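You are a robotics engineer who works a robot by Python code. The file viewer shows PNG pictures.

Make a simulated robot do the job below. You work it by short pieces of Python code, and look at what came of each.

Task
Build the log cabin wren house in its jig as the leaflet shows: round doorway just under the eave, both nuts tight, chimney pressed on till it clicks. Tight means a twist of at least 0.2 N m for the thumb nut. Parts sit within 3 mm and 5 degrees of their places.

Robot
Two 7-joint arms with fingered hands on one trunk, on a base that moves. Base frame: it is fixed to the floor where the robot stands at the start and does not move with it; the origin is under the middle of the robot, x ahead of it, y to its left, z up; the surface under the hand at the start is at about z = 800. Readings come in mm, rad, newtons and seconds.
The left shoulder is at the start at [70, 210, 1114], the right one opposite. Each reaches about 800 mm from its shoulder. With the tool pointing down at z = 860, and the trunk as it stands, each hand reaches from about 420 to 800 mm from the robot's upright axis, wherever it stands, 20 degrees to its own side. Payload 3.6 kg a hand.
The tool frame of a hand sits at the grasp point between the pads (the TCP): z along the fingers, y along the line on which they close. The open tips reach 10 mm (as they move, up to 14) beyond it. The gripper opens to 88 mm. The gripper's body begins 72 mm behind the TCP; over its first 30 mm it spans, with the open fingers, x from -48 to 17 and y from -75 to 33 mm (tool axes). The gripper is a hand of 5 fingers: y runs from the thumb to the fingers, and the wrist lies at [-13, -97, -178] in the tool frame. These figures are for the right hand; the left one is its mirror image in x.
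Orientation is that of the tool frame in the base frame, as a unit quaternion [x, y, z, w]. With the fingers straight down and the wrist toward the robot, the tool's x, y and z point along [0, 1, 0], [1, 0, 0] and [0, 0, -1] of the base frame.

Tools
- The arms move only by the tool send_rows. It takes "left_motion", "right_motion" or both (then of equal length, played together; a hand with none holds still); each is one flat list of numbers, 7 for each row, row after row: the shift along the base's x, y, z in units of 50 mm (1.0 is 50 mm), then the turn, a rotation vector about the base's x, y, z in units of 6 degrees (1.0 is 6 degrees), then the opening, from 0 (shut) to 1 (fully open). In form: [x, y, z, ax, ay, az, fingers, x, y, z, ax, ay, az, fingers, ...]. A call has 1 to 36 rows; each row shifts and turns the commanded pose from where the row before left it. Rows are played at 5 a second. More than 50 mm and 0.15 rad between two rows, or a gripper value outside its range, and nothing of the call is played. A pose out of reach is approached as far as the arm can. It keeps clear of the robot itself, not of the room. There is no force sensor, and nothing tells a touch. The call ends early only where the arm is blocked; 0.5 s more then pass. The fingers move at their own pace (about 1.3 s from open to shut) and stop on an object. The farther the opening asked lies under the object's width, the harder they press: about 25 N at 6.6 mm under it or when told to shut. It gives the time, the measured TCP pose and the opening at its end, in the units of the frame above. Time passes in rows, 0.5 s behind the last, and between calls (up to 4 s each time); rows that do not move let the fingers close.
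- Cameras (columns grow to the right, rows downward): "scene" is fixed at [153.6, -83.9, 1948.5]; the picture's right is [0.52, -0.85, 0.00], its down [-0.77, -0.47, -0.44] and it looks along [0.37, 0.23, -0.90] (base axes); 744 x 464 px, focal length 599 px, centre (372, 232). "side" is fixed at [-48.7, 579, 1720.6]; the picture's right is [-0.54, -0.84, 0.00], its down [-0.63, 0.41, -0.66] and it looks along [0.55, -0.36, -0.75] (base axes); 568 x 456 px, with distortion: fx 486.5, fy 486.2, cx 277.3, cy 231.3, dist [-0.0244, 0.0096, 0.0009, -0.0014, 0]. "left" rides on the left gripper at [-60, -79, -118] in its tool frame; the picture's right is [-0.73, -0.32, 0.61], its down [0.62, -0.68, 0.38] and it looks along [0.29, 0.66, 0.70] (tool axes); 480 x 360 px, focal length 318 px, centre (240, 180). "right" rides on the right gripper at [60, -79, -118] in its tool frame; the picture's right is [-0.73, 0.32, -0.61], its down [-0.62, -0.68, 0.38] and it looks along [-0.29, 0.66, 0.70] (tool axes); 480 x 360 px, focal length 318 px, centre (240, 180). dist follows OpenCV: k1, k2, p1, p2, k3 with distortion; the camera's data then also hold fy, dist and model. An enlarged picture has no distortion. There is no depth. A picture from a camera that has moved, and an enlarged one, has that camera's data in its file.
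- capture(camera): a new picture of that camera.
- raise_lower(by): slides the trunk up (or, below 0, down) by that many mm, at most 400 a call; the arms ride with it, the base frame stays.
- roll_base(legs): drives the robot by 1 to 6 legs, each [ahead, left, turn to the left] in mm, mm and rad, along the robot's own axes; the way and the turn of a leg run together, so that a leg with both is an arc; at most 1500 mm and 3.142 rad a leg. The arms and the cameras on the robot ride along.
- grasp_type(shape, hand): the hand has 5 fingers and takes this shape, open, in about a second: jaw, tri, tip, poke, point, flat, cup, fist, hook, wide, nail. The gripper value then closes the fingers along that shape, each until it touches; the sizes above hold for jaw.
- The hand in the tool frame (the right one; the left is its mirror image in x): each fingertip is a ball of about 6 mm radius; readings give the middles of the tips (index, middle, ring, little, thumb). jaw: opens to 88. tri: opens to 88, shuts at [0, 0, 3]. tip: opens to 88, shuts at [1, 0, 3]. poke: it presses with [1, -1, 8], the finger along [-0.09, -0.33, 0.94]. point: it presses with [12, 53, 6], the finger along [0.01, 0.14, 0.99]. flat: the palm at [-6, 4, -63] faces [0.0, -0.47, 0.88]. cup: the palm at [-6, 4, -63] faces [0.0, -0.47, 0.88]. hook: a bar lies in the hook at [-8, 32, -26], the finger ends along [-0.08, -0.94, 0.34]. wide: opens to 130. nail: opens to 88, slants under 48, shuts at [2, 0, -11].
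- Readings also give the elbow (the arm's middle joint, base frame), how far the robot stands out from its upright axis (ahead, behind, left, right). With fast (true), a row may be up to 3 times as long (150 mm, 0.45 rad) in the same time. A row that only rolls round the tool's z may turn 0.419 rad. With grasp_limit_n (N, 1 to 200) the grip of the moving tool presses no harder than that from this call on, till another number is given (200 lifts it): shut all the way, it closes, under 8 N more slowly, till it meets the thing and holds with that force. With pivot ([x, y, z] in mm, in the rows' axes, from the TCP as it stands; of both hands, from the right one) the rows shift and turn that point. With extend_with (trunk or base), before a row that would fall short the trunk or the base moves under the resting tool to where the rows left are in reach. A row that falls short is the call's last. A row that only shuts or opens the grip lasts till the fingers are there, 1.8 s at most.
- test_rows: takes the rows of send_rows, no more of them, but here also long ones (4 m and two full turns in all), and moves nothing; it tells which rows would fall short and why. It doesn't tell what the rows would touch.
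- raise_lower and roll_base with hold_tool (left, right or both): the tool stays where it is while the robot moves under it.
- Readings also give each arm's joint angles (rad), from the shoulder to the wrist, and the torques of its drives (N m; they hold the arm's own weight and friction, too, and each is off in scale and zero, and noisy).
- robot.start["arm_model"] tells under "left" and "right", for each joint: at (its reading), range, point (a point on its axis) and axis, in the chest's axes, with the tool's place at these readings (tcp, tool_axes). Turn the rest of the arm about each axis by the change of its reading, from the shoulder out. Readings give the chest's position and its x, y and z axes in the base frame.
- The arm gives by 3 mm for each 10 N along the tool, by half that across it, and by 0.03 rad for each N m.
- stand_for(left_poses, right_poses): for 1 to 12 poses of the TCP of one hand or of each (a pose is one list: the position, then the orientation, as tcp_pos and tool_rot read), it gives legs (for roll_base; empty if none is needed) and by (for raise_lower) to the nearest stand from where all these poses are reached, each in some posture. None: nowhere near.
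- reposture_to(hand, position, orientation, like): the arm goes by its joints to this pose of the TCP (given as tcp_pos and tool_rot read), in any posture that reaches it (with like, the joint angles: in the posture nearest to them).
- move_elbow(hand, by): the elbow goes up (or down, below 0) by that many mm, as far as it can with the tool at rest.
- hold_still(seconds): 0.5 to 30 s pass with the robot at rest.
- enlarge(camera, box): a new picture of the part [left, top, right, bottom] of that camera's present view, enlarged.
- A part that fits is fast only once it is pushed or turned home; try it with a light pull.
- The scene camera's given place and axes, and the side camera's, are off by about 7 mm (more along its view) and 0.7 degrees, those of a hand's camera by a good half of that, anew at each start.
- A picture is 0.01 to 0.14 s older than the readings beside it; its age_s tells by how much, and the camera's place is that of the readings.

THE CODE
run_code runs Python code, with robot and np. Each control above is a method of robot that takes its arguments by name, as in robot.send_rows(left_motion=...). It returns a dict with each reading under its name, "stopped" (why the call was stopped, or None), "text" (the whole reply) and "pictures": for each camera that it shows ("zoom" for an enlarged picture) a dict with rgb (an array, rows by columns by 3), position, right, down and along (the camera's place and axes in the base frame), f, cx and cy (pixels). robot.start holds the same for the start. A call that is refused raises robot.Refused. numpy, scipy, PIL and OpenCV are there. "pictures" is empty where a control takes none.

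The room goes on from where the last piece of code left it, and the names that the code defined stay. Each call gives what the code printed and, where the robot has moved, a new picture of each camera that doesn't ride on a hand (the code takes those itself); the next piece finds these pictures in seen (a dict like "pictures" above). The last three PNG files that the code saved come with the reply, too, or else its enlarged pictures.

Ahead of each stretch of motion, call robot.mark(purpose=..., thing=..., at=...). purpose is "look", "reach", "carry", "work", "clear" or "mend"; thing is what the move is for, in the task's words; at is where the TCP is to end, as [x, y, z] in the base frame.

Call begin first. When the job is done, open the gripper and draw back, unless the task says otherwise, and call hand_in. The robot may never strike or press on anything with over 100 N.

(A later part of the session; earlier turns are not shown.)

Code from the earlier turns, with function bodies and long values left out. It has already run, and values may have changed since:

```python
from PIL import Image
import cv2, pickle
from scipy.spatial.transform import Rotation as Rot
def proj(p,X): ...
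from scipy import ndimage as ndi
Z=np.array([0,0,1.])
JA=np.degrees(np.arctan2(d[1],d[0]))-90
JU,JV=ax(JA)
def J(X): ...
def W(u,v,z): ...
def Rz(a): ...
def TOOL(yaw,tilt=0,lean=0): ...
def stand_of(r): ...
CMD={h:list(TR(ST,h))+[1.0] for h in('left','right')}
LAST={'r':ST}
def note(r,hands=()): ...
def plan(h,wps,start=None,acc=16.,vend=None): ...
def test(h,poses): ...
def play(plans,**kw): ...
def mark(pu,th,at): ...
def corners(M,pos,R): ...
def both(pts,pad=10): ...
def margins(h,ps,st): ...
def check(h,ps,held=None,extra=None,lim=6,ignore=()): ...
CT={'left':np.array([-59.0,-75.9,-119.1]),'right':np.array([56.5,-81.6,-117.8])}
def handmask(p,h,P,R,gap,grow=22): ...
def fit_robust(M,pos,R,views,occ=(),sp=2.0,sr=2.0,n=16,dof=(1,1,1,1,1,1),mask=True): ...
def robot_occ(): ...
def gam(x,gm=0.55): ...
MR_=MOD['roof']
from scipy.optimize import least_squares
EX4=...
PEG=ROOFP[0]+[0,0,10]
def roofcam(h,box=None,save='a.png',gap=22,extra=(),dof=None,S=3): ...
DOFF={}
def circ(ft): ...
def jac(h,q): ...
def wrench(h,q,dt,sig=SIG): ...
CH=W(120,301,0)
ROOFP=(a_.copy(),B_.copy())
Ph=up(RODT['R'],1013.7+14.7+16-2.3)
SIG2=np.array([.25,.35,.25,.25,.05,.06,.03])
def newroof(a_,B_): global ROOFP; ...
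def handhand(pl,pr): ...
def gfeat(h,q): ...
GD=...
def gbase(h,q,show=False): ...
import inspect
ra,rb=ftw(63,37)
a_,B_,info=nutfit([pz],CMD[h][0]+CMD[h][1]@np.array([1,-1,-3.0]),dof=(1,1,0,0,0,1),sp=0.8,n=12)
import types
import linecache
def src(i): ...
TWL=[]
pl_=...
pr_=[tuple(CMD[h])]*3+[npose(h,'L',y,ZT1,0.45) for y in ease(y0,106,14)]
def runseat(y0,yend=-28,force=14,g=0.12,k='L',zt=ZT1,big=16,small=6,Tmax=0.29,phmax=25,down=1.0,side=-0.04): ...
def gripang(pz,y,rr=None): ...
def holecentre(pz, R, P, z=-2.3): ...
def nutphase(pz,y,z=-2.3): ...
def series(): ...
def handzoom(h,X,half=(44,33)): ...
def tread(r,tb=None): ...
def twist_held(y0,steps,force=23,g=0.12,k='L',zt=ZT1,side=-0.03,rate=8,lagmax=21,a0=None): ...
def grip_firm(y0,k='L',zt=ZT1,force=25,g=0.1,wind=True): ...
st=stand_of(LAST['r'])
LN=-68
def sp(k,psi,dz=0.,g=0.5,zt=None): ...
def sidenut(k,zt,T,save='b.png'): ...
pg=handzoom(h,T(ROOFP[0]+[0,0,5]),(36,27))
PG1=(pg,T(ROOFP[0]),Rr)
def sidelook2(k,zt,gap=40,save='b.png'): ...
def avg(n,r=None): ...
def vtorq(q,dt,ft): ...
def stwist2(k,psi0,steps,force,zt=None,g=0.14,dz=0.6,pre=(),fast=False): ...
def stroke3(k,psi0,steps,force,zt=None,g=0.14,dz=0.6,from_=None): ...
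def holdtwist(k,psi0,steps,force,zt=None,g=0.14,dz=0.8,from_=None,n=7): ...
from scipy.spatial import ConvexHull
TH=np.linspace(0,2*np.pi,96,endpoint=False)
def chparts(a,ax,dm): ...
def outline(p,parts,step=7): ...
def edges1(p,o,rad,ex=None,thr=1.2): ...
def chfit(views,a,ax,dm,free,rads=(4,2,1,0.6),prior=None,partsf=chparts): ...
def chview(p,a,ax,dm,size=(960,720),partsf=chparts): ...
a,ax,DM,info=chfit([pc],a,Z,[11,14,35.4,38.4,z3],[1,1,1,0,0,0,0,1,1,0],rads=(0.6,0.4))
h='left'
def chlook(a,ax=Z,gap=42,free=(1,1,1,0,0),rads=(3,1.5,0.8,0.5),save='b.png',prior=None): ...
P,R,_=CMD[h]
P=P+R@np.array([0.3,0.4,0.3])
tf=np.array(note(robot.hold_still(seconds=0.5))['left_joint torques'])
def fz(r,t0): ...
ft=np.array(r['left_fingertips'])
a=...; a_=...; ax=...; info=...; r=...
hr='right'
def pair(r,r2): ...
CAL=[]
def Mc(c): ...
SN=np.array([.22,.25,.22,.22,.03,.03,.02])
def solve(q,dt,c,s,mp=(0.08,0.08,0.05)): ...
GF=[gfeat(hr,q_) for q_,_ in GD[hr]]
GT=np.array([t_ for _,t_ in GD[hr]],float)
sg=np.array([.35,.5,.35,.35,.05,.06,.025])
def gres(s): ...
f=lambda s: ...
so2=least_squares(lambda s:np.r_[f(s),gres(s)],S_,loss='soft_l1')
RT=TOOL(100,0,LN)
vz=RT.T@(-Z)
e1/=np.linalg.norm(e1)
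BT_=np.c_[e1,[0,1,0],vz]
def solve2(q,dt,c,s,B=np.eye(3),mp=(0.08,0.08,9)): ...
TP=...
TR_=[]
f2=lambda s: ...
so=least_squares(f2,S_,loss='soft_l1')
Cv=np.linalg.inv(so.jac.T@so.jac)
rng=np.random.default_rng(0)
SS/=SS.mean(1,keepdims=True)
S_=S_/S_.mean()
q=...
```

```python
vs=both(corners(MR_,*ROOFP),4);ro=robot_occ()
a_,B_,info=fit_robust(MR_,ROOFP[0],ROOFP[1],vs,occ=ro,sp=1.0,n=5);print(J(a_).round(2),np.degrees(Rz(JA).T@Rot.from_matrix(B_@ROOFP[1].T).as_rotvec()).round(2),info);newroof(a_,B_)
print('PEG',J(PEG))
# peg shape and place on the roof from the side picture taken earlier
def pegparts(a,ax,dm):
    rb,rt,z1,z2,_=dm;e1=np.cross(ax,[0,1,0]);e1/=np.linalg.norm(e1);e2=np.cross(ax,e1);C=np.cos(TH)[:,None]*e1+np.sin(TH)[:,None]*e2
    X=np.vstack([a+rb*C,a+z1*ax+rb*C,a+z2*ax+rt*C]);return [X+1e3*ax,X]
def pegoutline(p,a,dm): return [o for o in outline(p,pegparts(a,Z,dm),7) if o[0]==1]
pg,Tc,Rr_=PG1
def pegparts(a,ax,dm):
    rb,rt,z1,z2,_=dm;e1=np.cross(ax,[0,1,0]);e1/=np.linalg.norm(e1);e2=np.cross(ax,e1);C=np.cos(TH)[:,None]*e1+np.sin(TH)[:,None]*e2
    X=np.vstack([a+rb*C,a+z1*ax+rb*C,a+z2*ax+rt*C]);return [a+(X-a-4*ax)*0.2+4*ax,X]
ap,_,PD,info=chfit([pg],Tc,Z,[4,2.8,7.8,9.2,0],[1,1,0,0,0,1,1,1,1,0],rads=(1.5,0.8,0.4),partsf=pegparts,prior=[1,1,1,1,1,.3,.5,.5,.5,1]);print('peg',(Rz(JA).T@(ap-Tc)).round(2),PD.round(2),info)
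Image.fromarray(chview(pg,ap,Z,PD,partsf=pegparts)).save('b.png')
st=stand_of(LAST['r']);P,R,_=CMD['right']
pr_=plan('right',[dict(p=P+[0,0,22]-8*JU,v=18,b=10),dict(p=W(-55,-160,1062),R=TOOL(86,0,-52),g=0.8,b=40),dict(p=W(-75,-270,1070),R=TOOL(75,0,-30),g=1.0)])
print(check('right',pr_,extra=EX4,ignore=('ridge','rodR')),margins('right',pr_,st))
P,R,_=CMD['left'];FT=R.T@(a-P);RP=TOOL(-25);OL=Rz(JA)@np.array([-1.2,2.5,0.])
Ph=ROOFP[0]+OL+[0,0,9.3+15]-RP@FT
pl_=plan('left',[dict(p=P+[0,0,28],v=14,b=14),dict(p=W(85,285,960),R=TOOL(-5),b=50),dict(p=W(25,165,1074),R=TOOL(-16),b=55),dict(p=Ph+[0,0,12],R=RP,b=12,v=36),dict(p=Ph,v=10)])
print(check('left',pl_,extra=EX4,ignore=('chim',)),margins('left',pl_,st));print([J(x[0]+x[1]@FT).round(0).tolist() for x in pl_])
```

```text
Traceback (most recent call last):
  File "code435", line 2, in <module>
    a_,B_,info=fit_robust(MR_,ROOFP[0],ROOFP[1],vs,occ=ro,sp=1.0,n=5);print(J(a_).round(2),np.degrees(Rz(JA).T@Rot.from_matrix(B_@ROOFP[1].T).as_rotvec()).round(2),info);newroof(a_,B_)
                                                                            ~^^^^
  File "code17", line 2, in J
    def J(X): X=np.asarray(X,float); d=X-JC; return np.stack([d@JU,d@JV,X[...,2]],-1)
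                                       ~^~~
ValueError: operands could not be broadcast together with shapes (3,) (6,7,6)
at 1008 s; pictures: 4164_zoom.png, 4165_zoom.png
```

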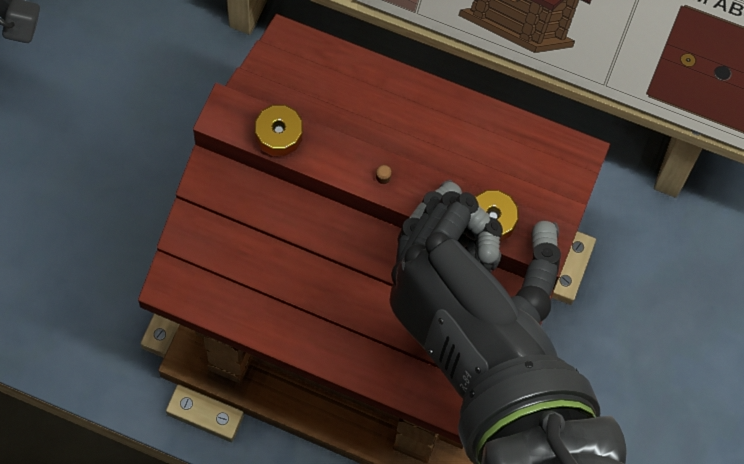

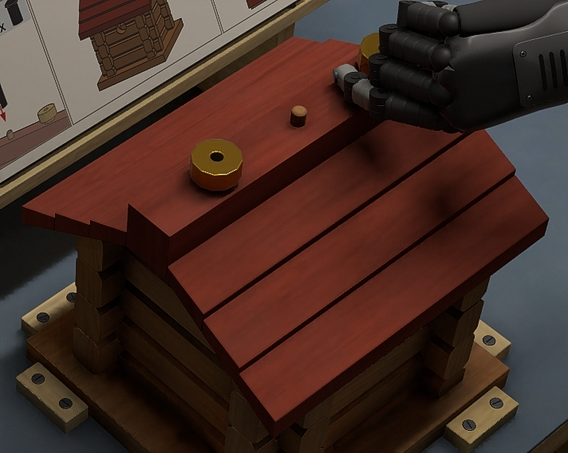

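```python
JC=CH-120*JU-301*JV;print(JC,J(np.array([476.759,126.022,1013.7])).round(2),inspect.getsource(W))
import ast
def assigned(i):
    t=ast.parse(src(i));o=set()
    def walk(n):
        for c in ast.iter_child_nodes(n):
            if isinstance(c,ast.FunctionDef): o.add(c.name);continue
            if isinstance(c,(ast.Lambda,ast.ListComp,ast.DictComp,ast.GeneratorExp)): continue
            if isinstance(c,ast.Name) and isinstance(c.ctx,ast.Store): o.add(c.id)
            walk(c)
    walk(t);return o
new=set().union(*[assigned(i) for i in range(378,436) if 'code%d'%i in linecache.cache])
def gnames(co):
    import dis
    s={i.argval for i in dis.get_instructions(co) if i.opname=='LOAD_GLOBAL'}
    for c in co.co_consts:
        if isinstance(c,types.CodeType): s|=gnames(c)
    return s
for k,v in list(globals().items()):
    if isinstance(v,types.FunctionType) and v.__code__.co_filename.startswith('code') and int(v.__code__.co_filename[4:])<378:
        c=gnames(v.__code__)&new-{'state','handzoom','h','JC'}
        if c: print(k,c)
```

```text
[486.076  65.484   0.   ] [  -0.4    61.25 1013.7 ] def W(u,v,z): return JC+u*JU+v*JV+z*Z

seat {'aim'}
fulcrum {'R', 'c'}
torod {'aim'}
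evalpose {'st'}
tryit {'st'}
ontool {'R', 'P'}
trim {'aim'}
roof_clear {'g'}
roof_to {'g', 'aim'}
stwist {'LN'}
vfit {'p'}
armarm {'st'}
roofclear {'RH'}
at 1008 s; pictures: none, as the robot has not moved
```

```python
print(J(a_).round(2),np.degrees(Rz(JA).T@Rot.from_matrix(B_@ROOFP[1].T).as_rotvec()).round(2),info);newroof(a_,B_)
exec(src(435).split('newroof(a_,B_)\n',1)[1])
```

```text
[   0.5     0.54 1004.09] [ 0.08  0.   -0.95] {'n': [1667, 1929], 'med': 0.122, 'scores': [2489, 2488, 2488, 2488]}
rods [array([   0.44,   61.27, 1013.7 ]), array([  -1.1 ,  -61.12, 1013.7 ])]
PEG [  -0.447    0.2   1014.008]
peg [1.01 0.93 0.  ] [3.95 2.71 7.64 9.41 0.  ] {'n': [56], 'med': 0.021}
10 rows; every row is in reach ; near {'rodR': (12, 'fing'), 'ridge': (3, 'fing'), 'roof1': (24, 'fing'), 'peg': (27, 'fing')} margin 0.09
True 0.25/50/j4 0.21/50/j4 0.17/50/j4 0.12/50/j4 0.10/50/j4 0.12/50/j4 0.16/58/j4 0.22/65/j4 0.26/72/j4 0.27/72/j4
16 rows; every row is in reach ; near {'chim': (0, 'thumb'), 'ridge': (37, 'fing'), 'peg': (29, 'fing')} margin 0.36
True 0.79/102/j6 0.77/102/j6 0.75/102/j6 0.70/102/j6 0.64/102/j6 0.59/102/j6 0.53/102/j6 0.48/102/j6 0.44/110/j3 0.49/110/j3 0.48/110/j6 0.46/110/j6 0.51/118/j3 0.53/118/j6 0.53/118/j6 0.54/118/j6
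[[117.0, 304.0, 803.0], [117.0, 304.0, 817.0], [114.0, 302.0, 834.0], [106.0, 297.0, 863.0], [95.0, 290.0, 906.0], [81.0, 272.0, 946.0], [66.0, 244.0, 979.0], [50.0, 212.0, 1008.0], [35.0, 179.0, 1035.0], [24.0, 144.0, 1048.0], [17.0, 109.0, 1049.0], [11.0, 73.0, 1046.0], [5.0, 38.0, 1043.0], [1.0, 13.0, 1041.0], [-1.0, 3.0, 1035.0], [-1.0, 3.0, 1028.0]]
at 1008 s; pictures: scene, side, b.png
```

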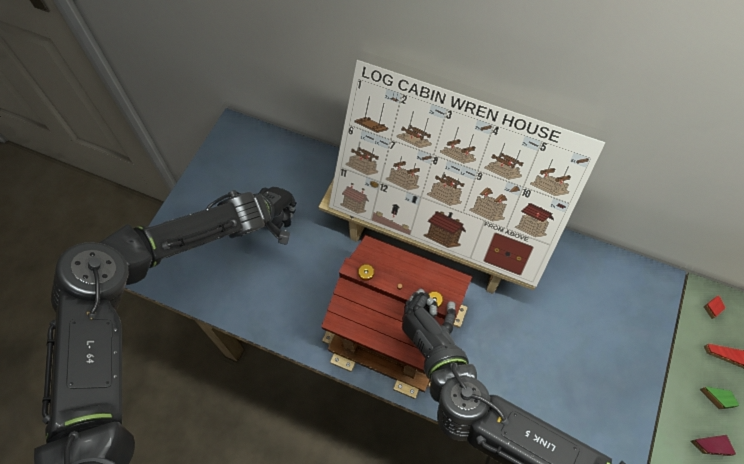

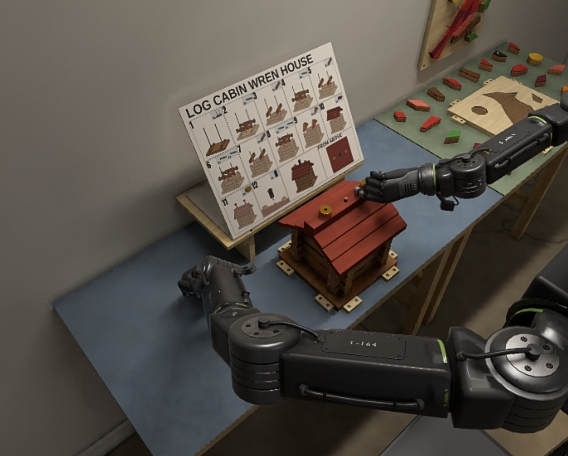

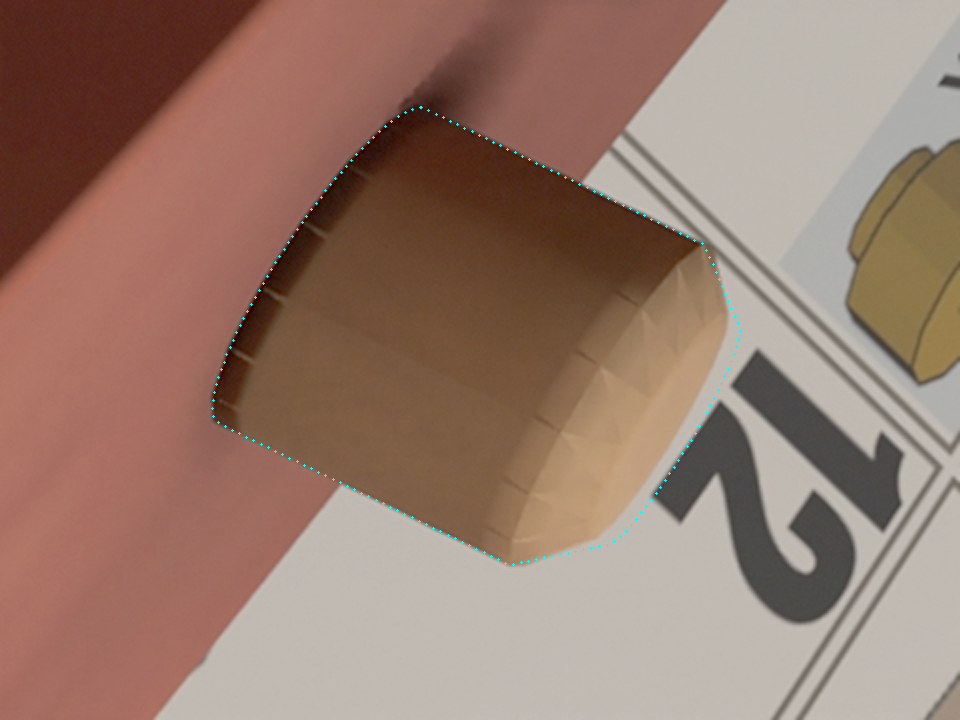

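```python
P,R,_=CMD['right']
pr_=plan('right',[dict(p=P+[0,0,24],v=18,b=10),dict(p=W(-12,-125,1048),R=TOOL(100,0,LN),g=0.7,b=30),dict(p=W(-30,-215,1045),R=TOOL(114,0,LN),g=1.0)])
print(check('right',pr_,extra=EX4,ignore=('ridge','rodR')),margins('right',pr_,st));print([J(x[0]).round(0).tolist() for x in pr_])
Pe,Re,_=pr_[-1];cam=Pe+Re@CT['right'];d=Re.T@(ROOFP[0]+[0,0,5]-cam);print('cam',J(cam).round(0),'peg px',(240+318*(d@[-0.73,0.32,-0.61])/(d@[-0.29,0.66,0.70])).round(0),(180+318*(d@[-0.62,-0.68,0.38])/(d@[-0.29,0.66,0.70])).round(0))
print([handhand(x,y) for x,y in zip(pl_,pr_+[pr_[-1]]*20)])
```

```text
8 rows; every row is in reach ; near {'rodR': (12, 'fing'), 'ridge': (3, 'fing'), 'roof1': (25, 'fing'), 'peg': (27, 'fing')} margin 0.07
True 0.26/50/j4 0.24/50/j4 0.23/50/j4 0.25/50/j4 0.31/50/j4 0.39/50/j4 0.44/58/j4 0.46/58/j4
[[-1.0, -65.0, 1023.0], [-1.0, -68.0, 1038.0], [-5.0, -86.0, 1043.0], [-11.0, -118.0, 1046.0], [-19.0, -158.0, 1047.0], [-25.0, -190.0, 1046.0], [-29.0, -209.0, 1045.0], [-30.0, -215.0, 1045.0]]
cam [-116. -343. 1037.] peg px 230.0 137.0
[266, 269, 284, 312, 344, 364, 364, 351, 329, 303, 274, 243, 209, 183, 172, 172]
at 1008 s; pictures: scene, side
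```

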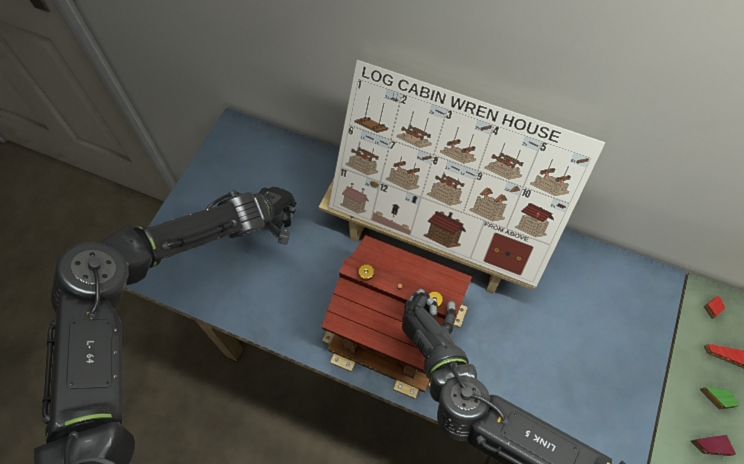

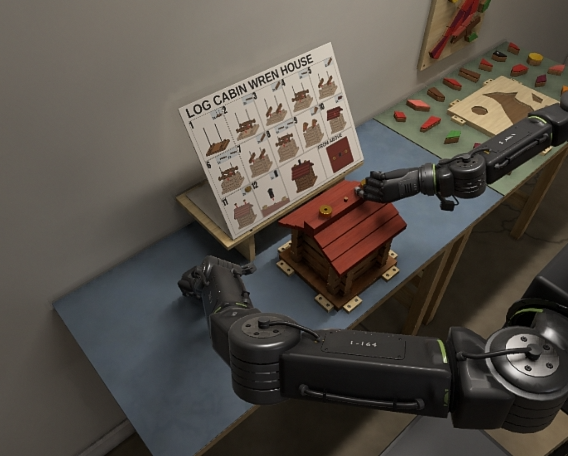

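```python
mark('carry','chimney',pl_[-1][0]);r=play({'left':pl_,'right':pr_},grasp_limit_n=14);print(r['left_fingertips'],r['left_joint torques'])
h='left';P,R,_=CMD[h]
def hmask(p,gap=18):
    # own mask: the hand is lighter and greyer than chimney and roof; keep a thin border only
    return None
DOFF[h]=OL.copy();T,Rr,pp=roofcam(h,gap=18,save='a.png')
p=handzoom(h,P+R@(FT+[0,0,-8]),(84,63));Image.fromarray(chview(p,P+R@FT,Z,DM)).save('b.png');pL=p
h='right';q=handzoom('right',ROOFP[0]+[0,0,25]+Rz(JA)@np.array([0,-3,0]),(44,33));Image.fromarray(gam(q['rgb'])).resize((960,720),Image.BICUBIC).save('c.png');h='left'
```

```text
left t 1012.4 tcpJ [   3.     1.3 1048.2] err [ 5.2 -2.3 -0.7] rot [0.3  0.16 0.2 ] gap 16.3 q [ 1.91  0.49 -1.82  1.86  1.26 -1.03  1.08] marg 0.38 elbowJ [-184.  327. 1266.] chest z 1182.5
right t 1012.4 tcpJ [ -27.7 -212.8 1045.4] err [2.3 2.2 0.4] rot [-0.36 -0.31 -0.01] gap 88.0 q [ 2.29  1.34 -2.57  2.08 -0.02  0.42  0.1 ] marg -0.00 elbowJ [-376. -512. 1220.] chest z 1182.5
[[-7.0, 14.9, 3.2], [7.2, 11.1, 2.5], [21.3, -3.4, -54.6], [31.5, -4.5, -58.6], [-0.4, -13.2, 1.3]] [14.42, 0.17, 8.54, -1.25, -0.3, 0.36, 0.0]
roof seen off by [-2.62  2.87 -0.34] rot [-0.23  0.22 -0.13] {'n': [837], 'med': 0.073, 'scores': [577, 577, 576, 575]}
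at 1012 s; pictures: scene, side, a.png, b.png, c.png
```

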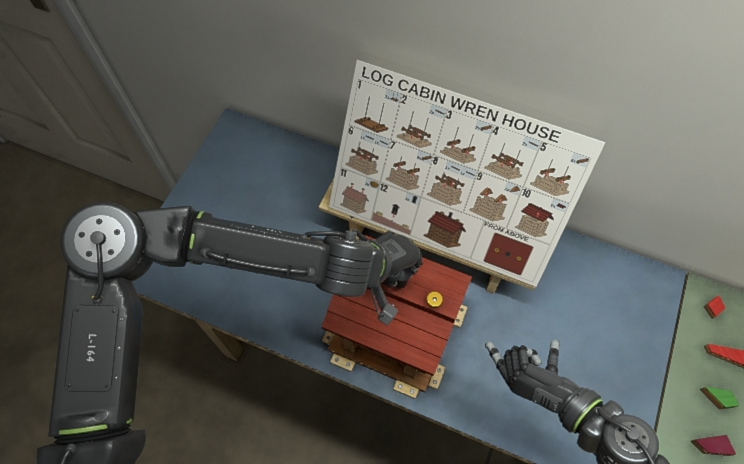

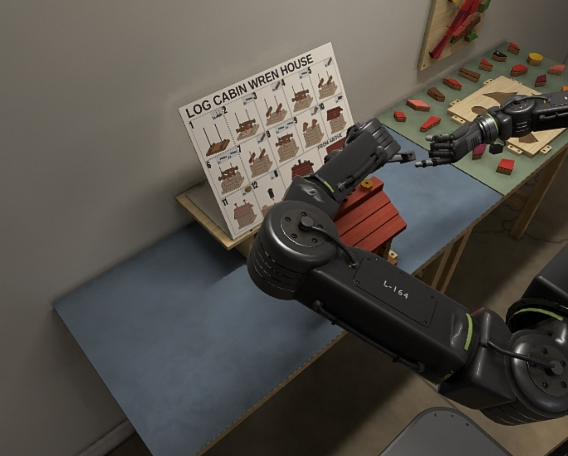

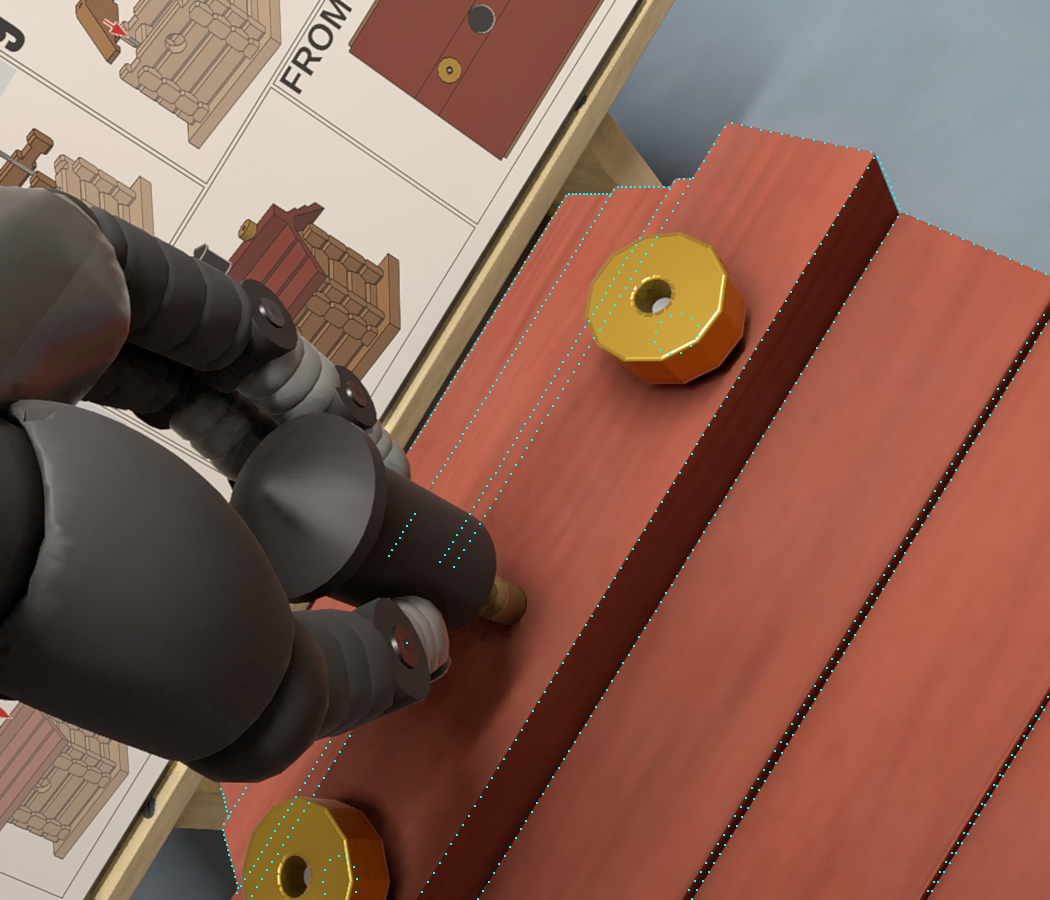

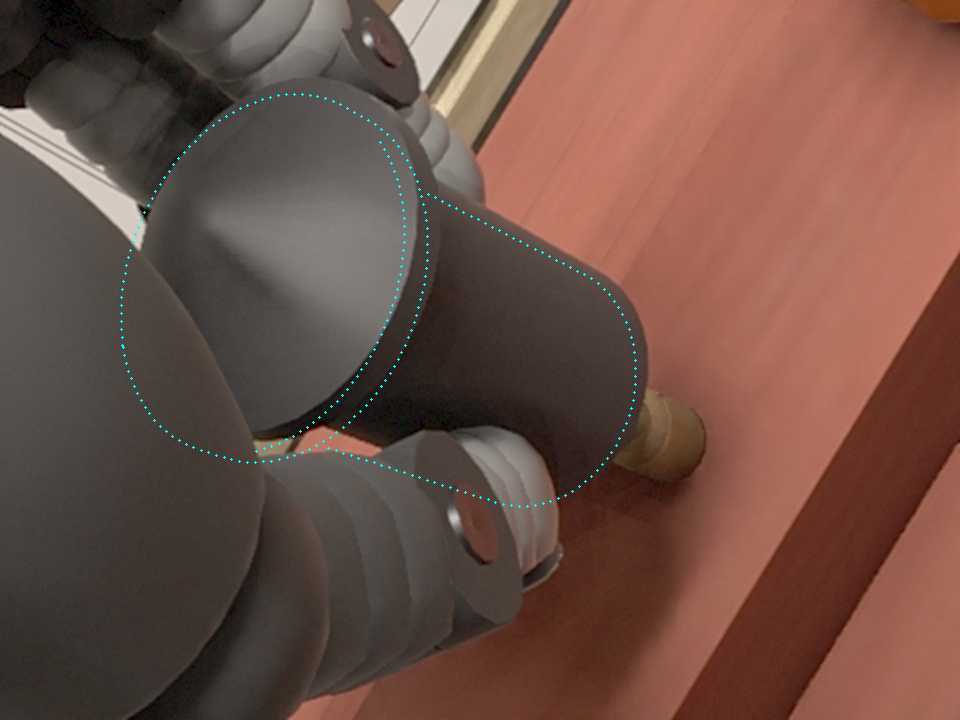

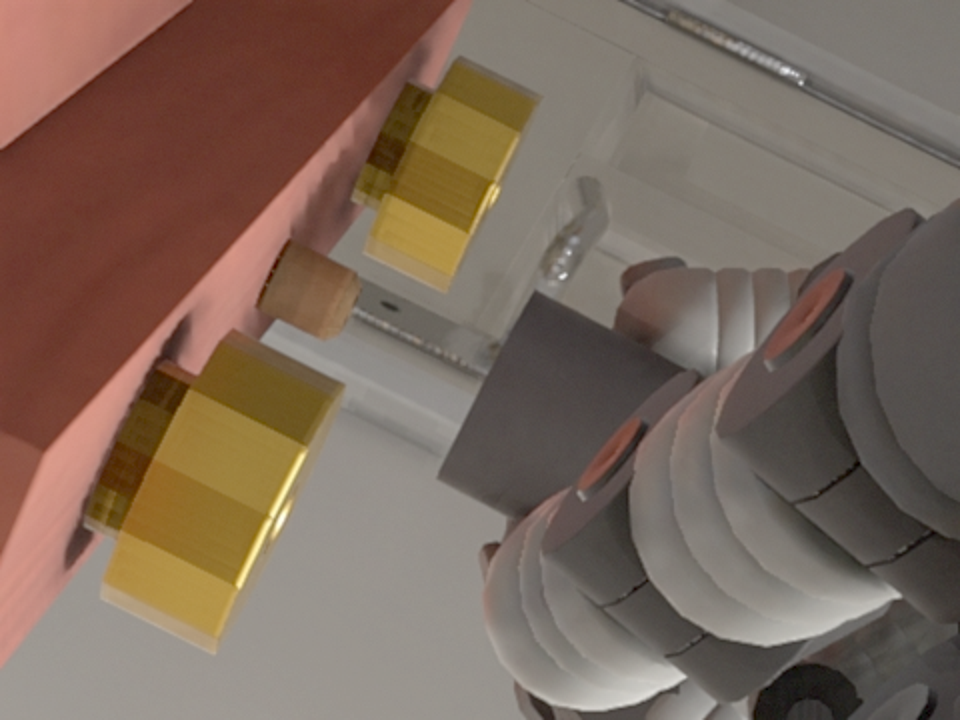

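```python
XC=FT+[0,0,-8]
def lmask(p):
    m=np.zeros((720,960),np.uint8);cv2.fillPoly(m,[np.array([(0,125),(150,240),(262,425),(380,437),(420,420),(505,415),(565,460),(575,570),(300,720),(0,720)])],1)
    p['ex']=cv2.resize(m,p['rgb'].shape[1::-1],interpolation=cv2.INTER_NEAREST);return p
def inhand(a,ax,save='b.png',rads=(2.5,1.3,0.7,0.45)):
    P,R,_=CMD['left'];p=lmask(handzoom('left',P+R@XC,(84,63)))
    a,ax,_,info=chfit([p],a,ax,DM,[1,1,1,1,1]+[0]*5,rads=rads,prior=[3,3,1.0,4,4,1,1,1,1,1])
    print('foot in tool',(R.T@(a-P)).round(2),'lean(J)',np.degrees(Rz(JA).T@ax)[:2].round(2),info)
    if save: Image.fromarray(chview(p,a,ax,DM)).save(save)
    return a,ax,p
a,ax,pL=inhand(P+R@(FT+[0,1,0]),Z)
PD=np.array([4,2.75,7.7,9.05,0])
pk=handzoom('left',T(ROOFP[0])+[0,0,4],(30,22));m=np.zeros(pk['rgb'].shape[:2],np.uint8);uv=proj(pk,chparts(a,ax,DM)[0]);cv2.fillConvexPoly(m,uv[ConvexHull(uv).vertices].astype(np.int32),1);pk['ex']=ndi.binary_dilation(m,iterations=8).astype(np.uint8)
ap,_,_,info=chfit([pk],T(ROOFP[0]),Z,PD,[1,1,0,0,0]+[0]*5,rads=(1.2,0.7,0.4),partsf=pegparts);print('peg - roof centre',(Rz(JA).T@(ap-T(ROOFP[0]))).round(2),info)
Image.fromarray(chview(pk,ap,Z,PD,partsf=pegparts)).save('a.png')
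print('foot - peg base (J)',(Rz(JA).T@(a-ap)).round(2),'lean rel. roof',np.degrees(Rz(JA).T@Rr.T@ax)[:2].round(2))
def sideview(save='c.png'):
    global h
    h0=h;h='right';q=handzoom('right',ROOFP[0]+[0,0,15]+Rz(JA)@np.array([0,-3,0]),(28,21));h=h0
    # upright view in the vertical plane through the peg
    Xp=ROOFP[0]+Rz(JA)@np.array([0,-3,0]);d=Xp-q['position'];d[2]=0;d/=np.linalg.norm(d);e=np.cross(d,Z)
    S=14;xs=np.arange(-26,26,1/S);zs=np.arange(42,-10,-1/S);Xg,Zg=np.meshgrid(xs,zs);uv=proj(q,Xp+Xg.reshape(-1,1)*e+Zg.reshape(-1,1)*Z).astype(np.float32)-0.5
    im=cv2.remap(gam(q['rgb']),uv[:,0].reshape(Xg.shape),uv[:,1].reshape(Xg.shape),cv2.INTER_CUBIC)
    if save: Image.fromarray(im).save(save)
    return im,e
im,eS=sideview();print('side view right is',(Rz(JA).T@eS).round(2))
```

```text
foot in tool [-1.18  1.05 20.14] lean(J) [ 0.9  -1.16] {'n': [202], 'med': 0.049}
peg - roof centre [ 0.27 -0.58  0.  ] {'n': [29], 'med': 0.028}
foot - peg base (J) [ 0.11 -0.77 25.08] lean rel. roof [ 0.68 -1.39]
side view right is [ 0.95 -0.32  0.  ]
at 1012 s; pictures: b.png, a.png, c.png
```

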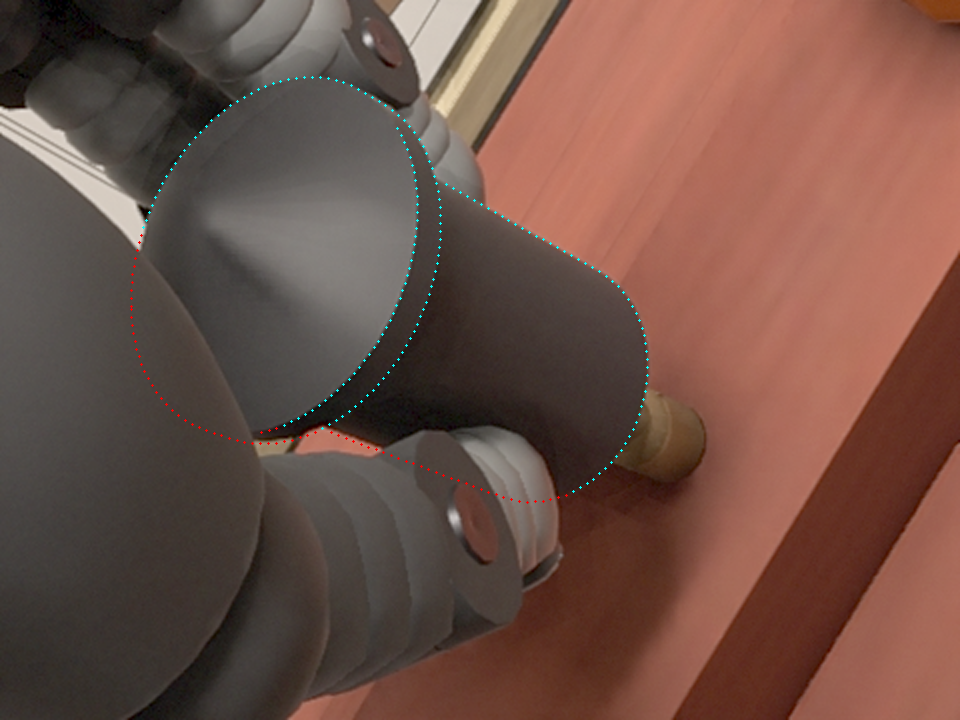

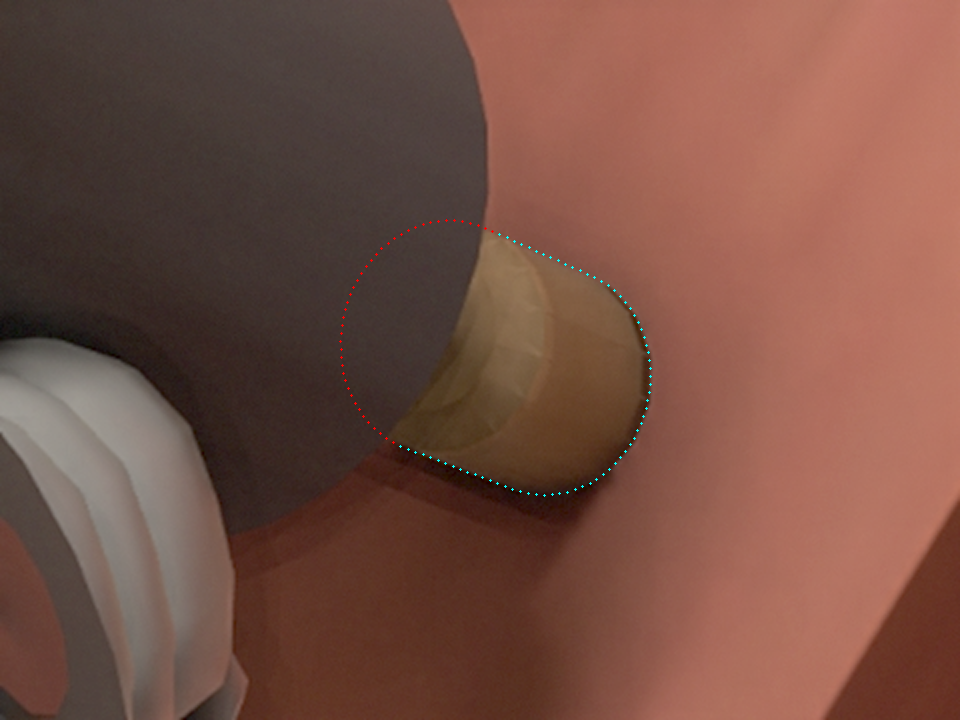

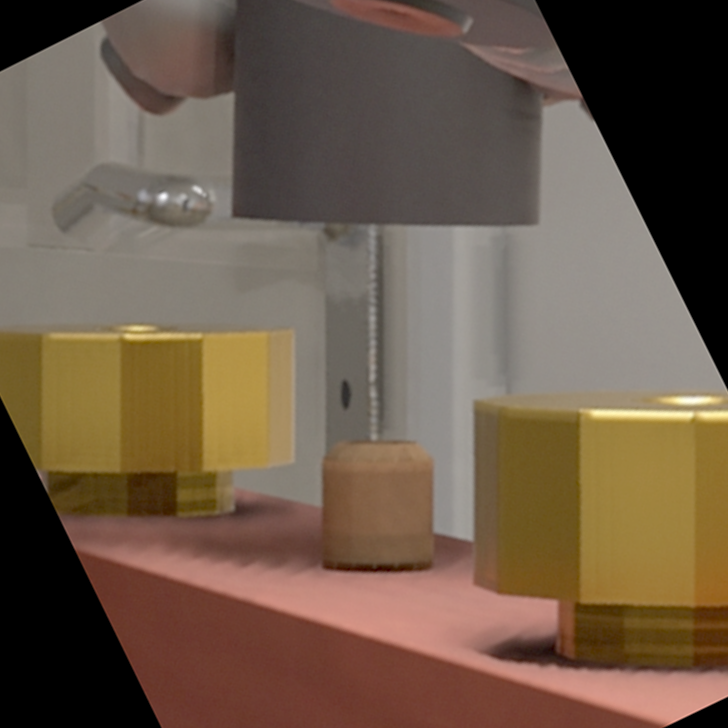

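```python
PEGO=ap-T(ROOFP[0]);P,R,g_=CMD[h]
Tn=Rot.from_rotvec(0.9*np.cross(ax,Rr@Z)).as_matrix();ft_=ap+[0,0,11.3]
Pn,Rn=ft_+Tn@(P-a),Tn@R;AT=R.T@(a-P);AXT=R.T@ax
ps=plan(h,[dict(p=Pn,R=Rn,v=6)],acc=4);print(len(ps),test(h,ps))
mark('carry','chimney',Pn);r=play({h:ps},grasp_limit_n=14)
def chstate(save='b.png'):
    global AT,AXT
    P,R,_=CMD['left'];a,ax,p=inhand(P+R@AT,R@AXT,save=save,rads=(1.5,0.8,0.45));AT=R.T@(a-P);AXT=R.T@ax
    T,Rr,pp=roofcam('left',gap=18,save=None);ap=T(ROOFP[0])+PEGO
    print('foot - peg base (J)',(Rz(JA).T@(a-ap)).round(2),'lean rel. roof',np.degrees(Rz(JA).T@Rr.T@ax)[:2].round(2));sideview();return a,ax,ap,Rr
a,ax,ap,Rr=chstate();TL0=np.array(note(robot.hold_still(seconds=0.5))['left_joint torques']);print(TL0)
```

```text
4 every row is in reach
left t 1013.7 tcpJ [   1.6    3.2 1035.2] err [ 4.1 -1.6  0.1] rot [0.39 0.28 0.2 ] gap 16.3 q [ 1.88  0.51 -1.85  1.89  1.2  -1.    1.12] marg 0.42 elbowJ [-187.  331. 1261.] chest z 1184.3
foot in tool [-1.19  0.39 20.12] lean(J) [ 0.45 -0.17] {'n': [196], 'med': 0.045}
roof seen off by [-2.41  3.01 -1.36] rot [-0.21  0.28 -0.05] {'n': [808], 'med': 0.06, 'scores': [566, 563, 562, 562]}
foot - peg base (J) [-0.81  0.13 12.31] lean rel. roof [ 0.17 -0.38]
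[14.7   0.06  8.49 -1.16 -0.28  0.41 -0.01]
at 1014 s; pictures: scene, side, b.png, c.png
```

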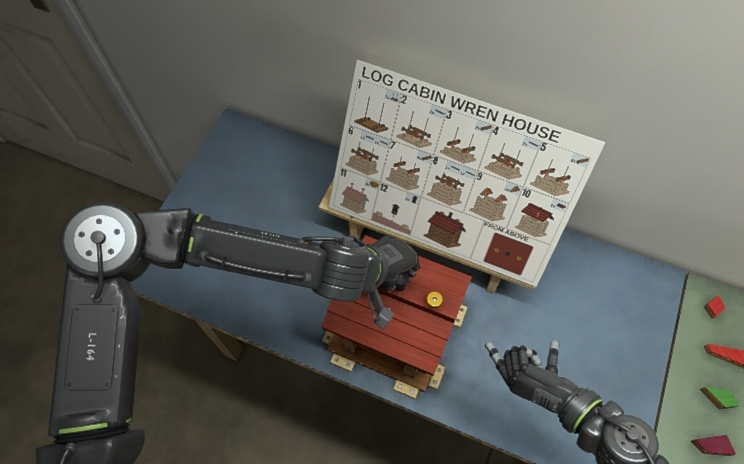

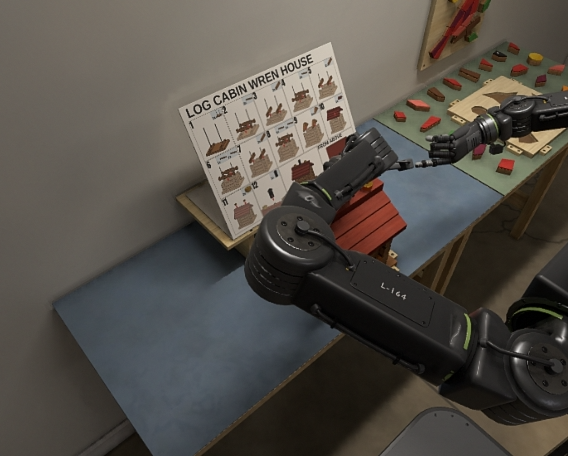

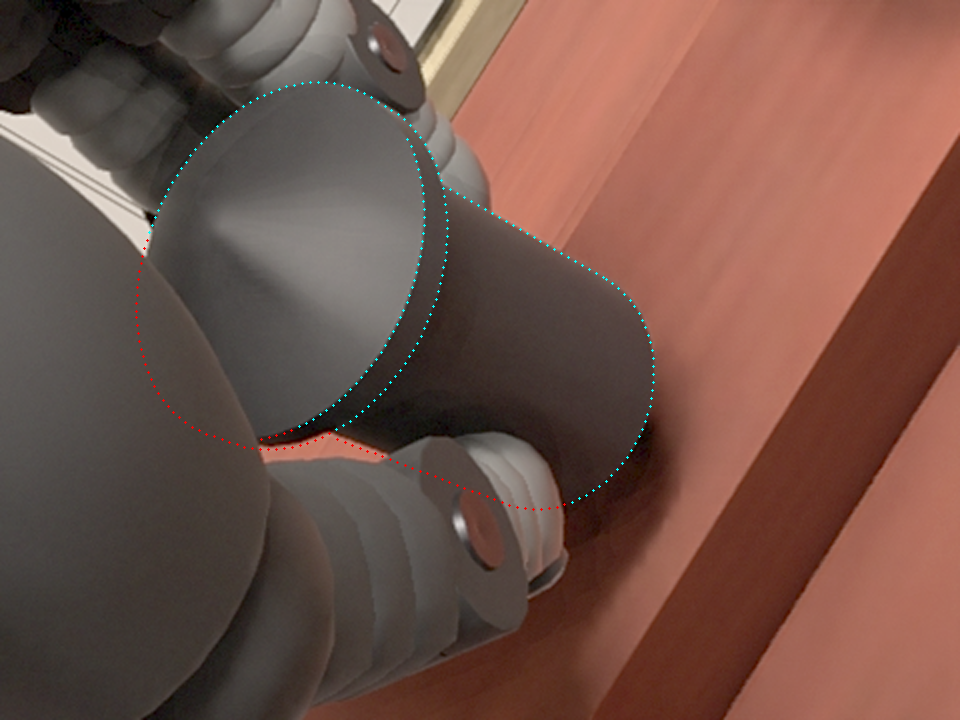

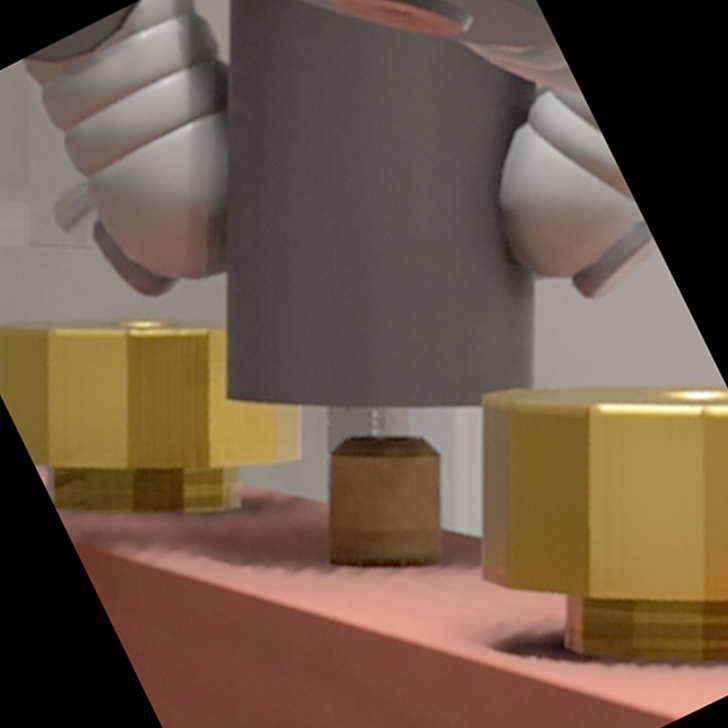

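```python
import inspect
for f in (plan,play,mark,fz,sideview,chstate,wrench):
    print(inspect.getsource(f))
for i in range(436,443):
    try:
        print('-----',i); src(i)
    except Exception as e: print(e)
print(CMD['left'], J(CMD['left'][0]))
```

```text
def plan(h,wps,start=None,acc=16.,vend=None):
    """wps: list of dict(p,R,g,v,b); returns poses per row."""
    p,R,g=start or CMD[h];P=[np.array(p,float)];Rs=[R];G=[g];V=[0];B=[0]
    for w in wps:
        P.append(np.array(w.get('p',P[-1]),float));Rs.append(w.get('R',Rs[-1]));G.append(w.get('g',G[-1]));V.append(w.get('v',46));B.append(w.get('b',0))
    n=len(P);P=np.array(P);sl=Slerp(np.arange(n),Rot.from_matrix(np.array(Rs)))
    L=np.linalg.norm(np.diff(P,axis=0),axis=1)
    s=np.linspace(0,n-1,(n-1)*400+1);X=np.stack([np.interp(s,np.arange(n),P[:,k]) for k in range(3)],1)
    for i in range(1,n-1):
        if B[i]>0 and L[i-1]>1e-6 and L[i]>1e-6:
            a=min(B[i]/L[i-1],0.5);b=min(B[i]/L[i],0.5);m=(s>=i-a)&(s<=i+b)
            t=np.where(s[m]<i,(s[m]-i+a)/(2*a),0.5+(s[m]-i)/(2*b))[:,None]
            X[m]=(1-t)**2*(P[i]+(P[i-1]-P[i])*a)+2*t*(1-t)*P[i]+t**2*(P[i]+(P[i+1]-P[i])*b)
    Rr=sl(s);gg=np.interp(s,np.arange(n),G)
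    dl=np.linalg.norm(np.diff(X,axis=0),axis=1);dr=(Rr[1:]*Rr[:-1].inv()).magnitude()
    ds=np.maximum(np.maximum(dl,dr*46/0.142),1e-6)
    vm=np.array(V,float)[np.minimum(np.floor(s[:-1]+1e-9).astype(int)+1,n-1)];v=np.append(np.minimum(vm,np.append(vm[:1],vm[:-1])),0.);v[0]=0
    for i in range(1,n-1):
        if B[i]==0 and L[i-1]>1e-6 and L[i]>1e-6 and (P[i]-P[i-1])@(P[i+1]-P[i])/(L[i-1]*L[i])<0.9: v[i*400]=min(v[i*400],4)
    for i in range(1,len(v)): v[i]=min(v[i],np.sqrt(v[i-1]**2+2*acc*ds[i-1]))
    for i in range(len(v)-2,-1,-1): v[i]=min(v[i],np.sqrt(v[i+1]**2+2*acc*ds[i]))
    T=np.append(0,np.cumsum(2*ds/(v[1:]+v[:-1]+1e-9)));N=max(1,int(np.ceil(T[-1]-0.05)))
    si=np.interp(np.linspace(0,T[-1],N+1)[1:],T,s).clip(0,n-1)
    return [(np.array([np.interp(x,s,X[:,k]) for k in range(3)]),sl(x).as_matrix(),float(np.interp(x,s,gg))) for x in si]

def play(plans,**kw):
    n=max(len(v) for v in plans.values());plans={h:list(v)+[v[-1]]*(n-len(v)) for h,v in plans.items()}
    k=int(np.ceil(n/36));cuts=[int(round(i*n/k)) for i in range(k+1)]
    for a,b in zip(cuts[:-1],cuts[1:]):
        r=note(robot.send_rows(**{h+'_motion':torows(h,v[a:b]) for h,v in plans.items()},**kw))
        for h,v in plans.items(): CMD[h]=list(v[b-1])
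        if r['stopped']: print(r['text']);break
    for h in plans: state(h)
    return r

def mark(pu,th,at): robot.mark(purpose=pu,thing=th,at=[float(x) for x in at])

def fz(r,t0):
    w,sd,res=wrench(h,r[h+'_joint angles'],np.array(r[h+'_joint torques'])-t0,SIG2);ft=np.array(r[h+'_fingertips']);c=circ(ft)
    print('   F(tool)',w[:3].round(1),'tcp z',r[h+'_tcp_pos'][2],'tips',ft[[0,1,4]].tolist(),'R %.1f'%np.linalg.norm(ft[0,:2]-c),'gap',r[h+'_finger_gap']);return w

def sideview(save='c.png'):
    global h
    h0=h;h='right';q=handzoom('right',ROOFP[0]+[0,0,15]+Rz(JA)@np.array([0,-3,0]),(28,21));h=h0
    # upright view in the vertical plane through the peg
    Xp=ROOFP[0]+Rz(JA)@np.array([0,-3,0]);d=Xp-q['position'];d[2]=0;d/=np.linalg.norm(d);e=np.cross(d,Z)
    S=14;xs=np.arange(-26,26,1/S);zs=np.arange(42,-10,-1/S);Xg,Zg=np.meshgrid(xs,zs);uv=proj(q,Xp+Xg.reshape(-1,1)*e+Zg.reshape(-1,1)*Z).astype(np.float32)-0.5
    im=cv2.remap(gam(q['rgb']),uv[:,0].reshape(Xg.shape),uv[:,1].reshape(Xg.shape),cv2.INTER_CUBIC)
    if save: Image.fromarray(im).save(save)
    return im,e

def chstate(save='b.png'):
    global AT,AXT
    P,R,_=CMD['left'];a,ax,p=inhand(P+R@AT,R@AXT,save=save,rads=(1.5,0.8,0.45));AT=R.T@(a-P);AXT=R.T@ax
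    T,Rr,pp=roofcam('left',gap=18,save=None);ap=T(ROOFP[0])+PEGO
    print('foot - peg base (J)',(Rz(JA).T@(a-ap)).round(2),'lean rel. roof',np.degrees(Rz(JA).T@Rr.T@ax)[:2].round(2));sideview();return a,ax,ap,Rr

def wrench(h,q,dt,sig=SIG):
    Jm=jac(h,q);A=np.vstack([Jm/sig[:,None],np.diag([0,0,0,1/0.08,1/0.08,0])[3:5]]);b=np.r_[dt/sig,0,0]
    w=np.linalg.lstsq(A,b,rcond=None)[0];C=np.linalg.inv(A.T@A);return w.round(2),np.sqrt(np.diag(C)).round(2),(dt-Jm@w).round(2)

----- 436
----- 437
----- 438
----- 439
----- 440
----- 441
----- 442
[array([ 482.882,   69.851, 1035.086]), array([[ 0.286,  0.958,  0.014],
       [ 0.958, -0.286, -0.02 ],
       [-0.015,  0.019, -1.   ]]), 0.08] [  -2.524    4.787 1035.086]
at 1014 s; pictures: none, as the robot has not moved
```

```python
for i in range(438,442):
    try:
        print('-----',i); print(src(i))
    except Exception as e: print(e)
a,ax,ap,Rr=chstate()
```

```text
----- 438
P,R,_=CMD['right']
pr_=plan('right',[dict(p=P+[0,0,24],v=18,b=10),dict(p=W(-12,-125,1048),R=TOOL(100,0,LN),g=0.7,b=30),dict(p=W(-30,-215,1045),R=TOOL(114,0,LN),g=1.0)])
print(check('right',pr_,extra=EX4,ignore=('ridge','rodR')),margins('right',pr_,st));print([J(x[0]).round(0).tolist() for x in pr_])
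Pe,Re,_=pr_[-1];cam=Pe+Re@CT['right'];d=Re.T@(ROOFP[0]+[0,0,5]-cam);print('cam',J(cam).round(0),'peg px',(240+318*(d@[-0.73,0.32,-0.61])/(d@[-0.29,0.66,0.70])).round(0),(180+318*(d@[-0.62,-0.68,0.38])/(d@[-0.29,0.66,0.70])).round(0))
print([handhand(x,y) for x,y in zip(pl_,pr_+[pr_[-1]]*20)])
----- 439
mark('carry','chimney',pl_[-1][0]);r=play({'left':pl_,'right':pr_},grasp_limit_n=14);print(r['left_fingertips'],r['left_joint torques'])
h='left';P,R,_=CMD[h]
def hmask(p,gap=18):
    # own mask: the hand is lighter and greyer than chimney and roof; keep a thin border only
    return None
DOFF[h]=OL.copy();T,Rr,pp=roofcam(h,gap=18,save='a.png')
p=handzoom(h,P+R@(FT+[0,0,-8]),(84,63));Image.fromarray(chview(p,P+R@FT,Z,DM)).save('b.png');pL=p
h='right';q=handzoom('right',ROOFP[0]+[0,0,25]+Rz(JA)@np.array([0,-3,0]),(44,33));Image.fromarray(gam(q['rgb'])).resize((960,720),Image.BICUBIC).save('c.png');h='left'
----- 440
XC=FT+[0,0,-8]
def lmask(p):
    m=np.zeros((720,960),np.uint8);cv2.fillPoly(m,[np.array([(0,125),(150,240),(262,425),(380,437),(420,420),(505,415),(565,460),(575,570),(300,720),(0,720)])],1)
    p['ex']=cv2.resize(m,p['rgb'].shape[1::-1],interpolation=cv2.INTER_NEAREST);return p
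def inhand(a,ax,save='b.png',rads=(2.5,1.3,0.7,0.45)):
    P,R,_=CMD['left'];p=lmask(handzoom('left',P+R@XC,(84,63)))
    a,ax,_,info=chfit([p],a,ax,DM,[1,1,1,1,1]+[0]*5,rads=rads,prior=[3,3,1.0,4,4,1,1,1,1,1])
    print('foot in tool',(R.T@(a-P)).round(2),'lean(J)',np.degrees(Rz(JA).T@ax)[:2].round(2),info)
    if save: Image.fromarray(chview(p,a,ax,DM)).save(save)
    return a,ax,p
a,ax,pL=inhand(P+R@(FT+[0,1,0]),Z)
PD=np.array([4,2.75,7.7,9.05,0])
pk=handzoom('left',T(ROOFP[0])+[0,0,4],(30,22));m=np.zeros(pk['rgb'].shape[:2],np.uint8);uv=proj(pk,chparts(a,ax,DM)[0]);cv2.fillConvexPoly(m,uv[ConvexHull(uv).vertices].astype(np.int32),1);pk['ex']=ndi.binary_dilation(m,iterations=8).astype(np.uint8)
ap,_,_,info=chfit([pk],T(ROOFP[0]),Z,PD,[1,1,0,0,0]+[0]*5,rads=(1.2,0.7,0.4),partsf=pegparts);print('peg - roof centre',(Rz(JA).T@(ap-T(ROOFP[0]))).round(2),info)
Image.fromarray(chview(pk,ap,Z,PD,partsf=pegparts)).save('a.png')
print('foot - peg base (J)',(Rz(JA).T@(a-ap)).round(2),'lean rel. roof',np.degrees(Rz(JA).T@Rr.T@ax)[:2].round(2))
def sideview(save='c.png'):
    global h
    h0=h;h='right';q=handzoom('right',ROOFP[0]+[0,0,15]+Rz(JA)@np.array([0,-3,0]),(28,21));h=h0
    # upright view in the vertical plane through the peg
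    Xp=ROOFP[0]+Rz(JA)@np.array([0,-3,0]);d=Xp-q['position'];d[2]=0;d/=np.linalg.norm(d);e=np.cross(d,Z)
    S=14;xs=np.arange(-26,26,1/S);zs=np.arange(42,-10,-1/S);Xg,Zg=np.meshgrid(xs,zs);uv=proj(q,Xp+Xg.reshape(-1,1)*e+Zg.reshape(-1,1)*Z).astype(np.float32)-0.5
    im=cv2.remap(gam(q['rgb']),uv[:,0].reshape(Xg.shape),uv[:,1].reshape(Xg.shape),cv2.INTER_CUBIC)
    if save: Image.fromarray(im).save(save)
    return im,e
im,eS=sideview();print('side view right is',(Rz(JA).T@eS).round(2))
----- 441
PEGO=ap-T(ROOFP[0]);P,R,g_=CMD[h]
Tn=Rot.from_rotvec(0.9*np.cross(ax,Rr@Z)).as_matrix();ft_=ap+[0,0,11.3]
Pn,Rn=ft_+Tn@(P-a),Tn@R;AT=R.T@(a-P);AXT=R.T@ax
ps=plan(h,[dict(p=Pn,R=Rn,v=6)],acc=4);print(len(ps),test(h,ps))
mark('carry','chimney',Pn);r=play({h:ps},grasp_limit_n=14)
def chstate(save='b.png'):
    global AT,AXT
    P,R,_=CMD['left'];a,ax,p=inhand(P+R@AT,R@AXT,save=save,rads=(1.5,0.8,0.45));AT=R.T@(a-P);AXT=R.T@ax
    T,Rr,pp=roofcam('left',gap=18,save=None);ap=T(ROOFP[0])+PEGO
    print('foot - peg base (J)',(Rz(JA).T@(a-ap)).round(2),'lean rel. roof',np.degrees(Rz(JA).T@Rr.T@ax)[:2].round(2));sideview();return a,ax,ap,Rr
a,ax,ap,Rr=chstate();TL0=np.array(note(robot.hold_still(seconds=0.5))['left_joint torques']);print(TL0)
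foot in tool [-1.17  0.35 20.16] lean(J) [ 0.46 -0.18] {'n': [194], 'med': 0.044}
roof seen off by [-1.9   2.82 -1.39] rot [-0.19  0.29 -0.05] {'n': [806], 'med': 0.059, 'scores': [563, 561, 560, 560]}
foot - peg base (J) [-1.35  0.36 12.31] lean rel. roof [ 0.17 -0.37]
at 1014 s; pictures: b.png, c.png
```

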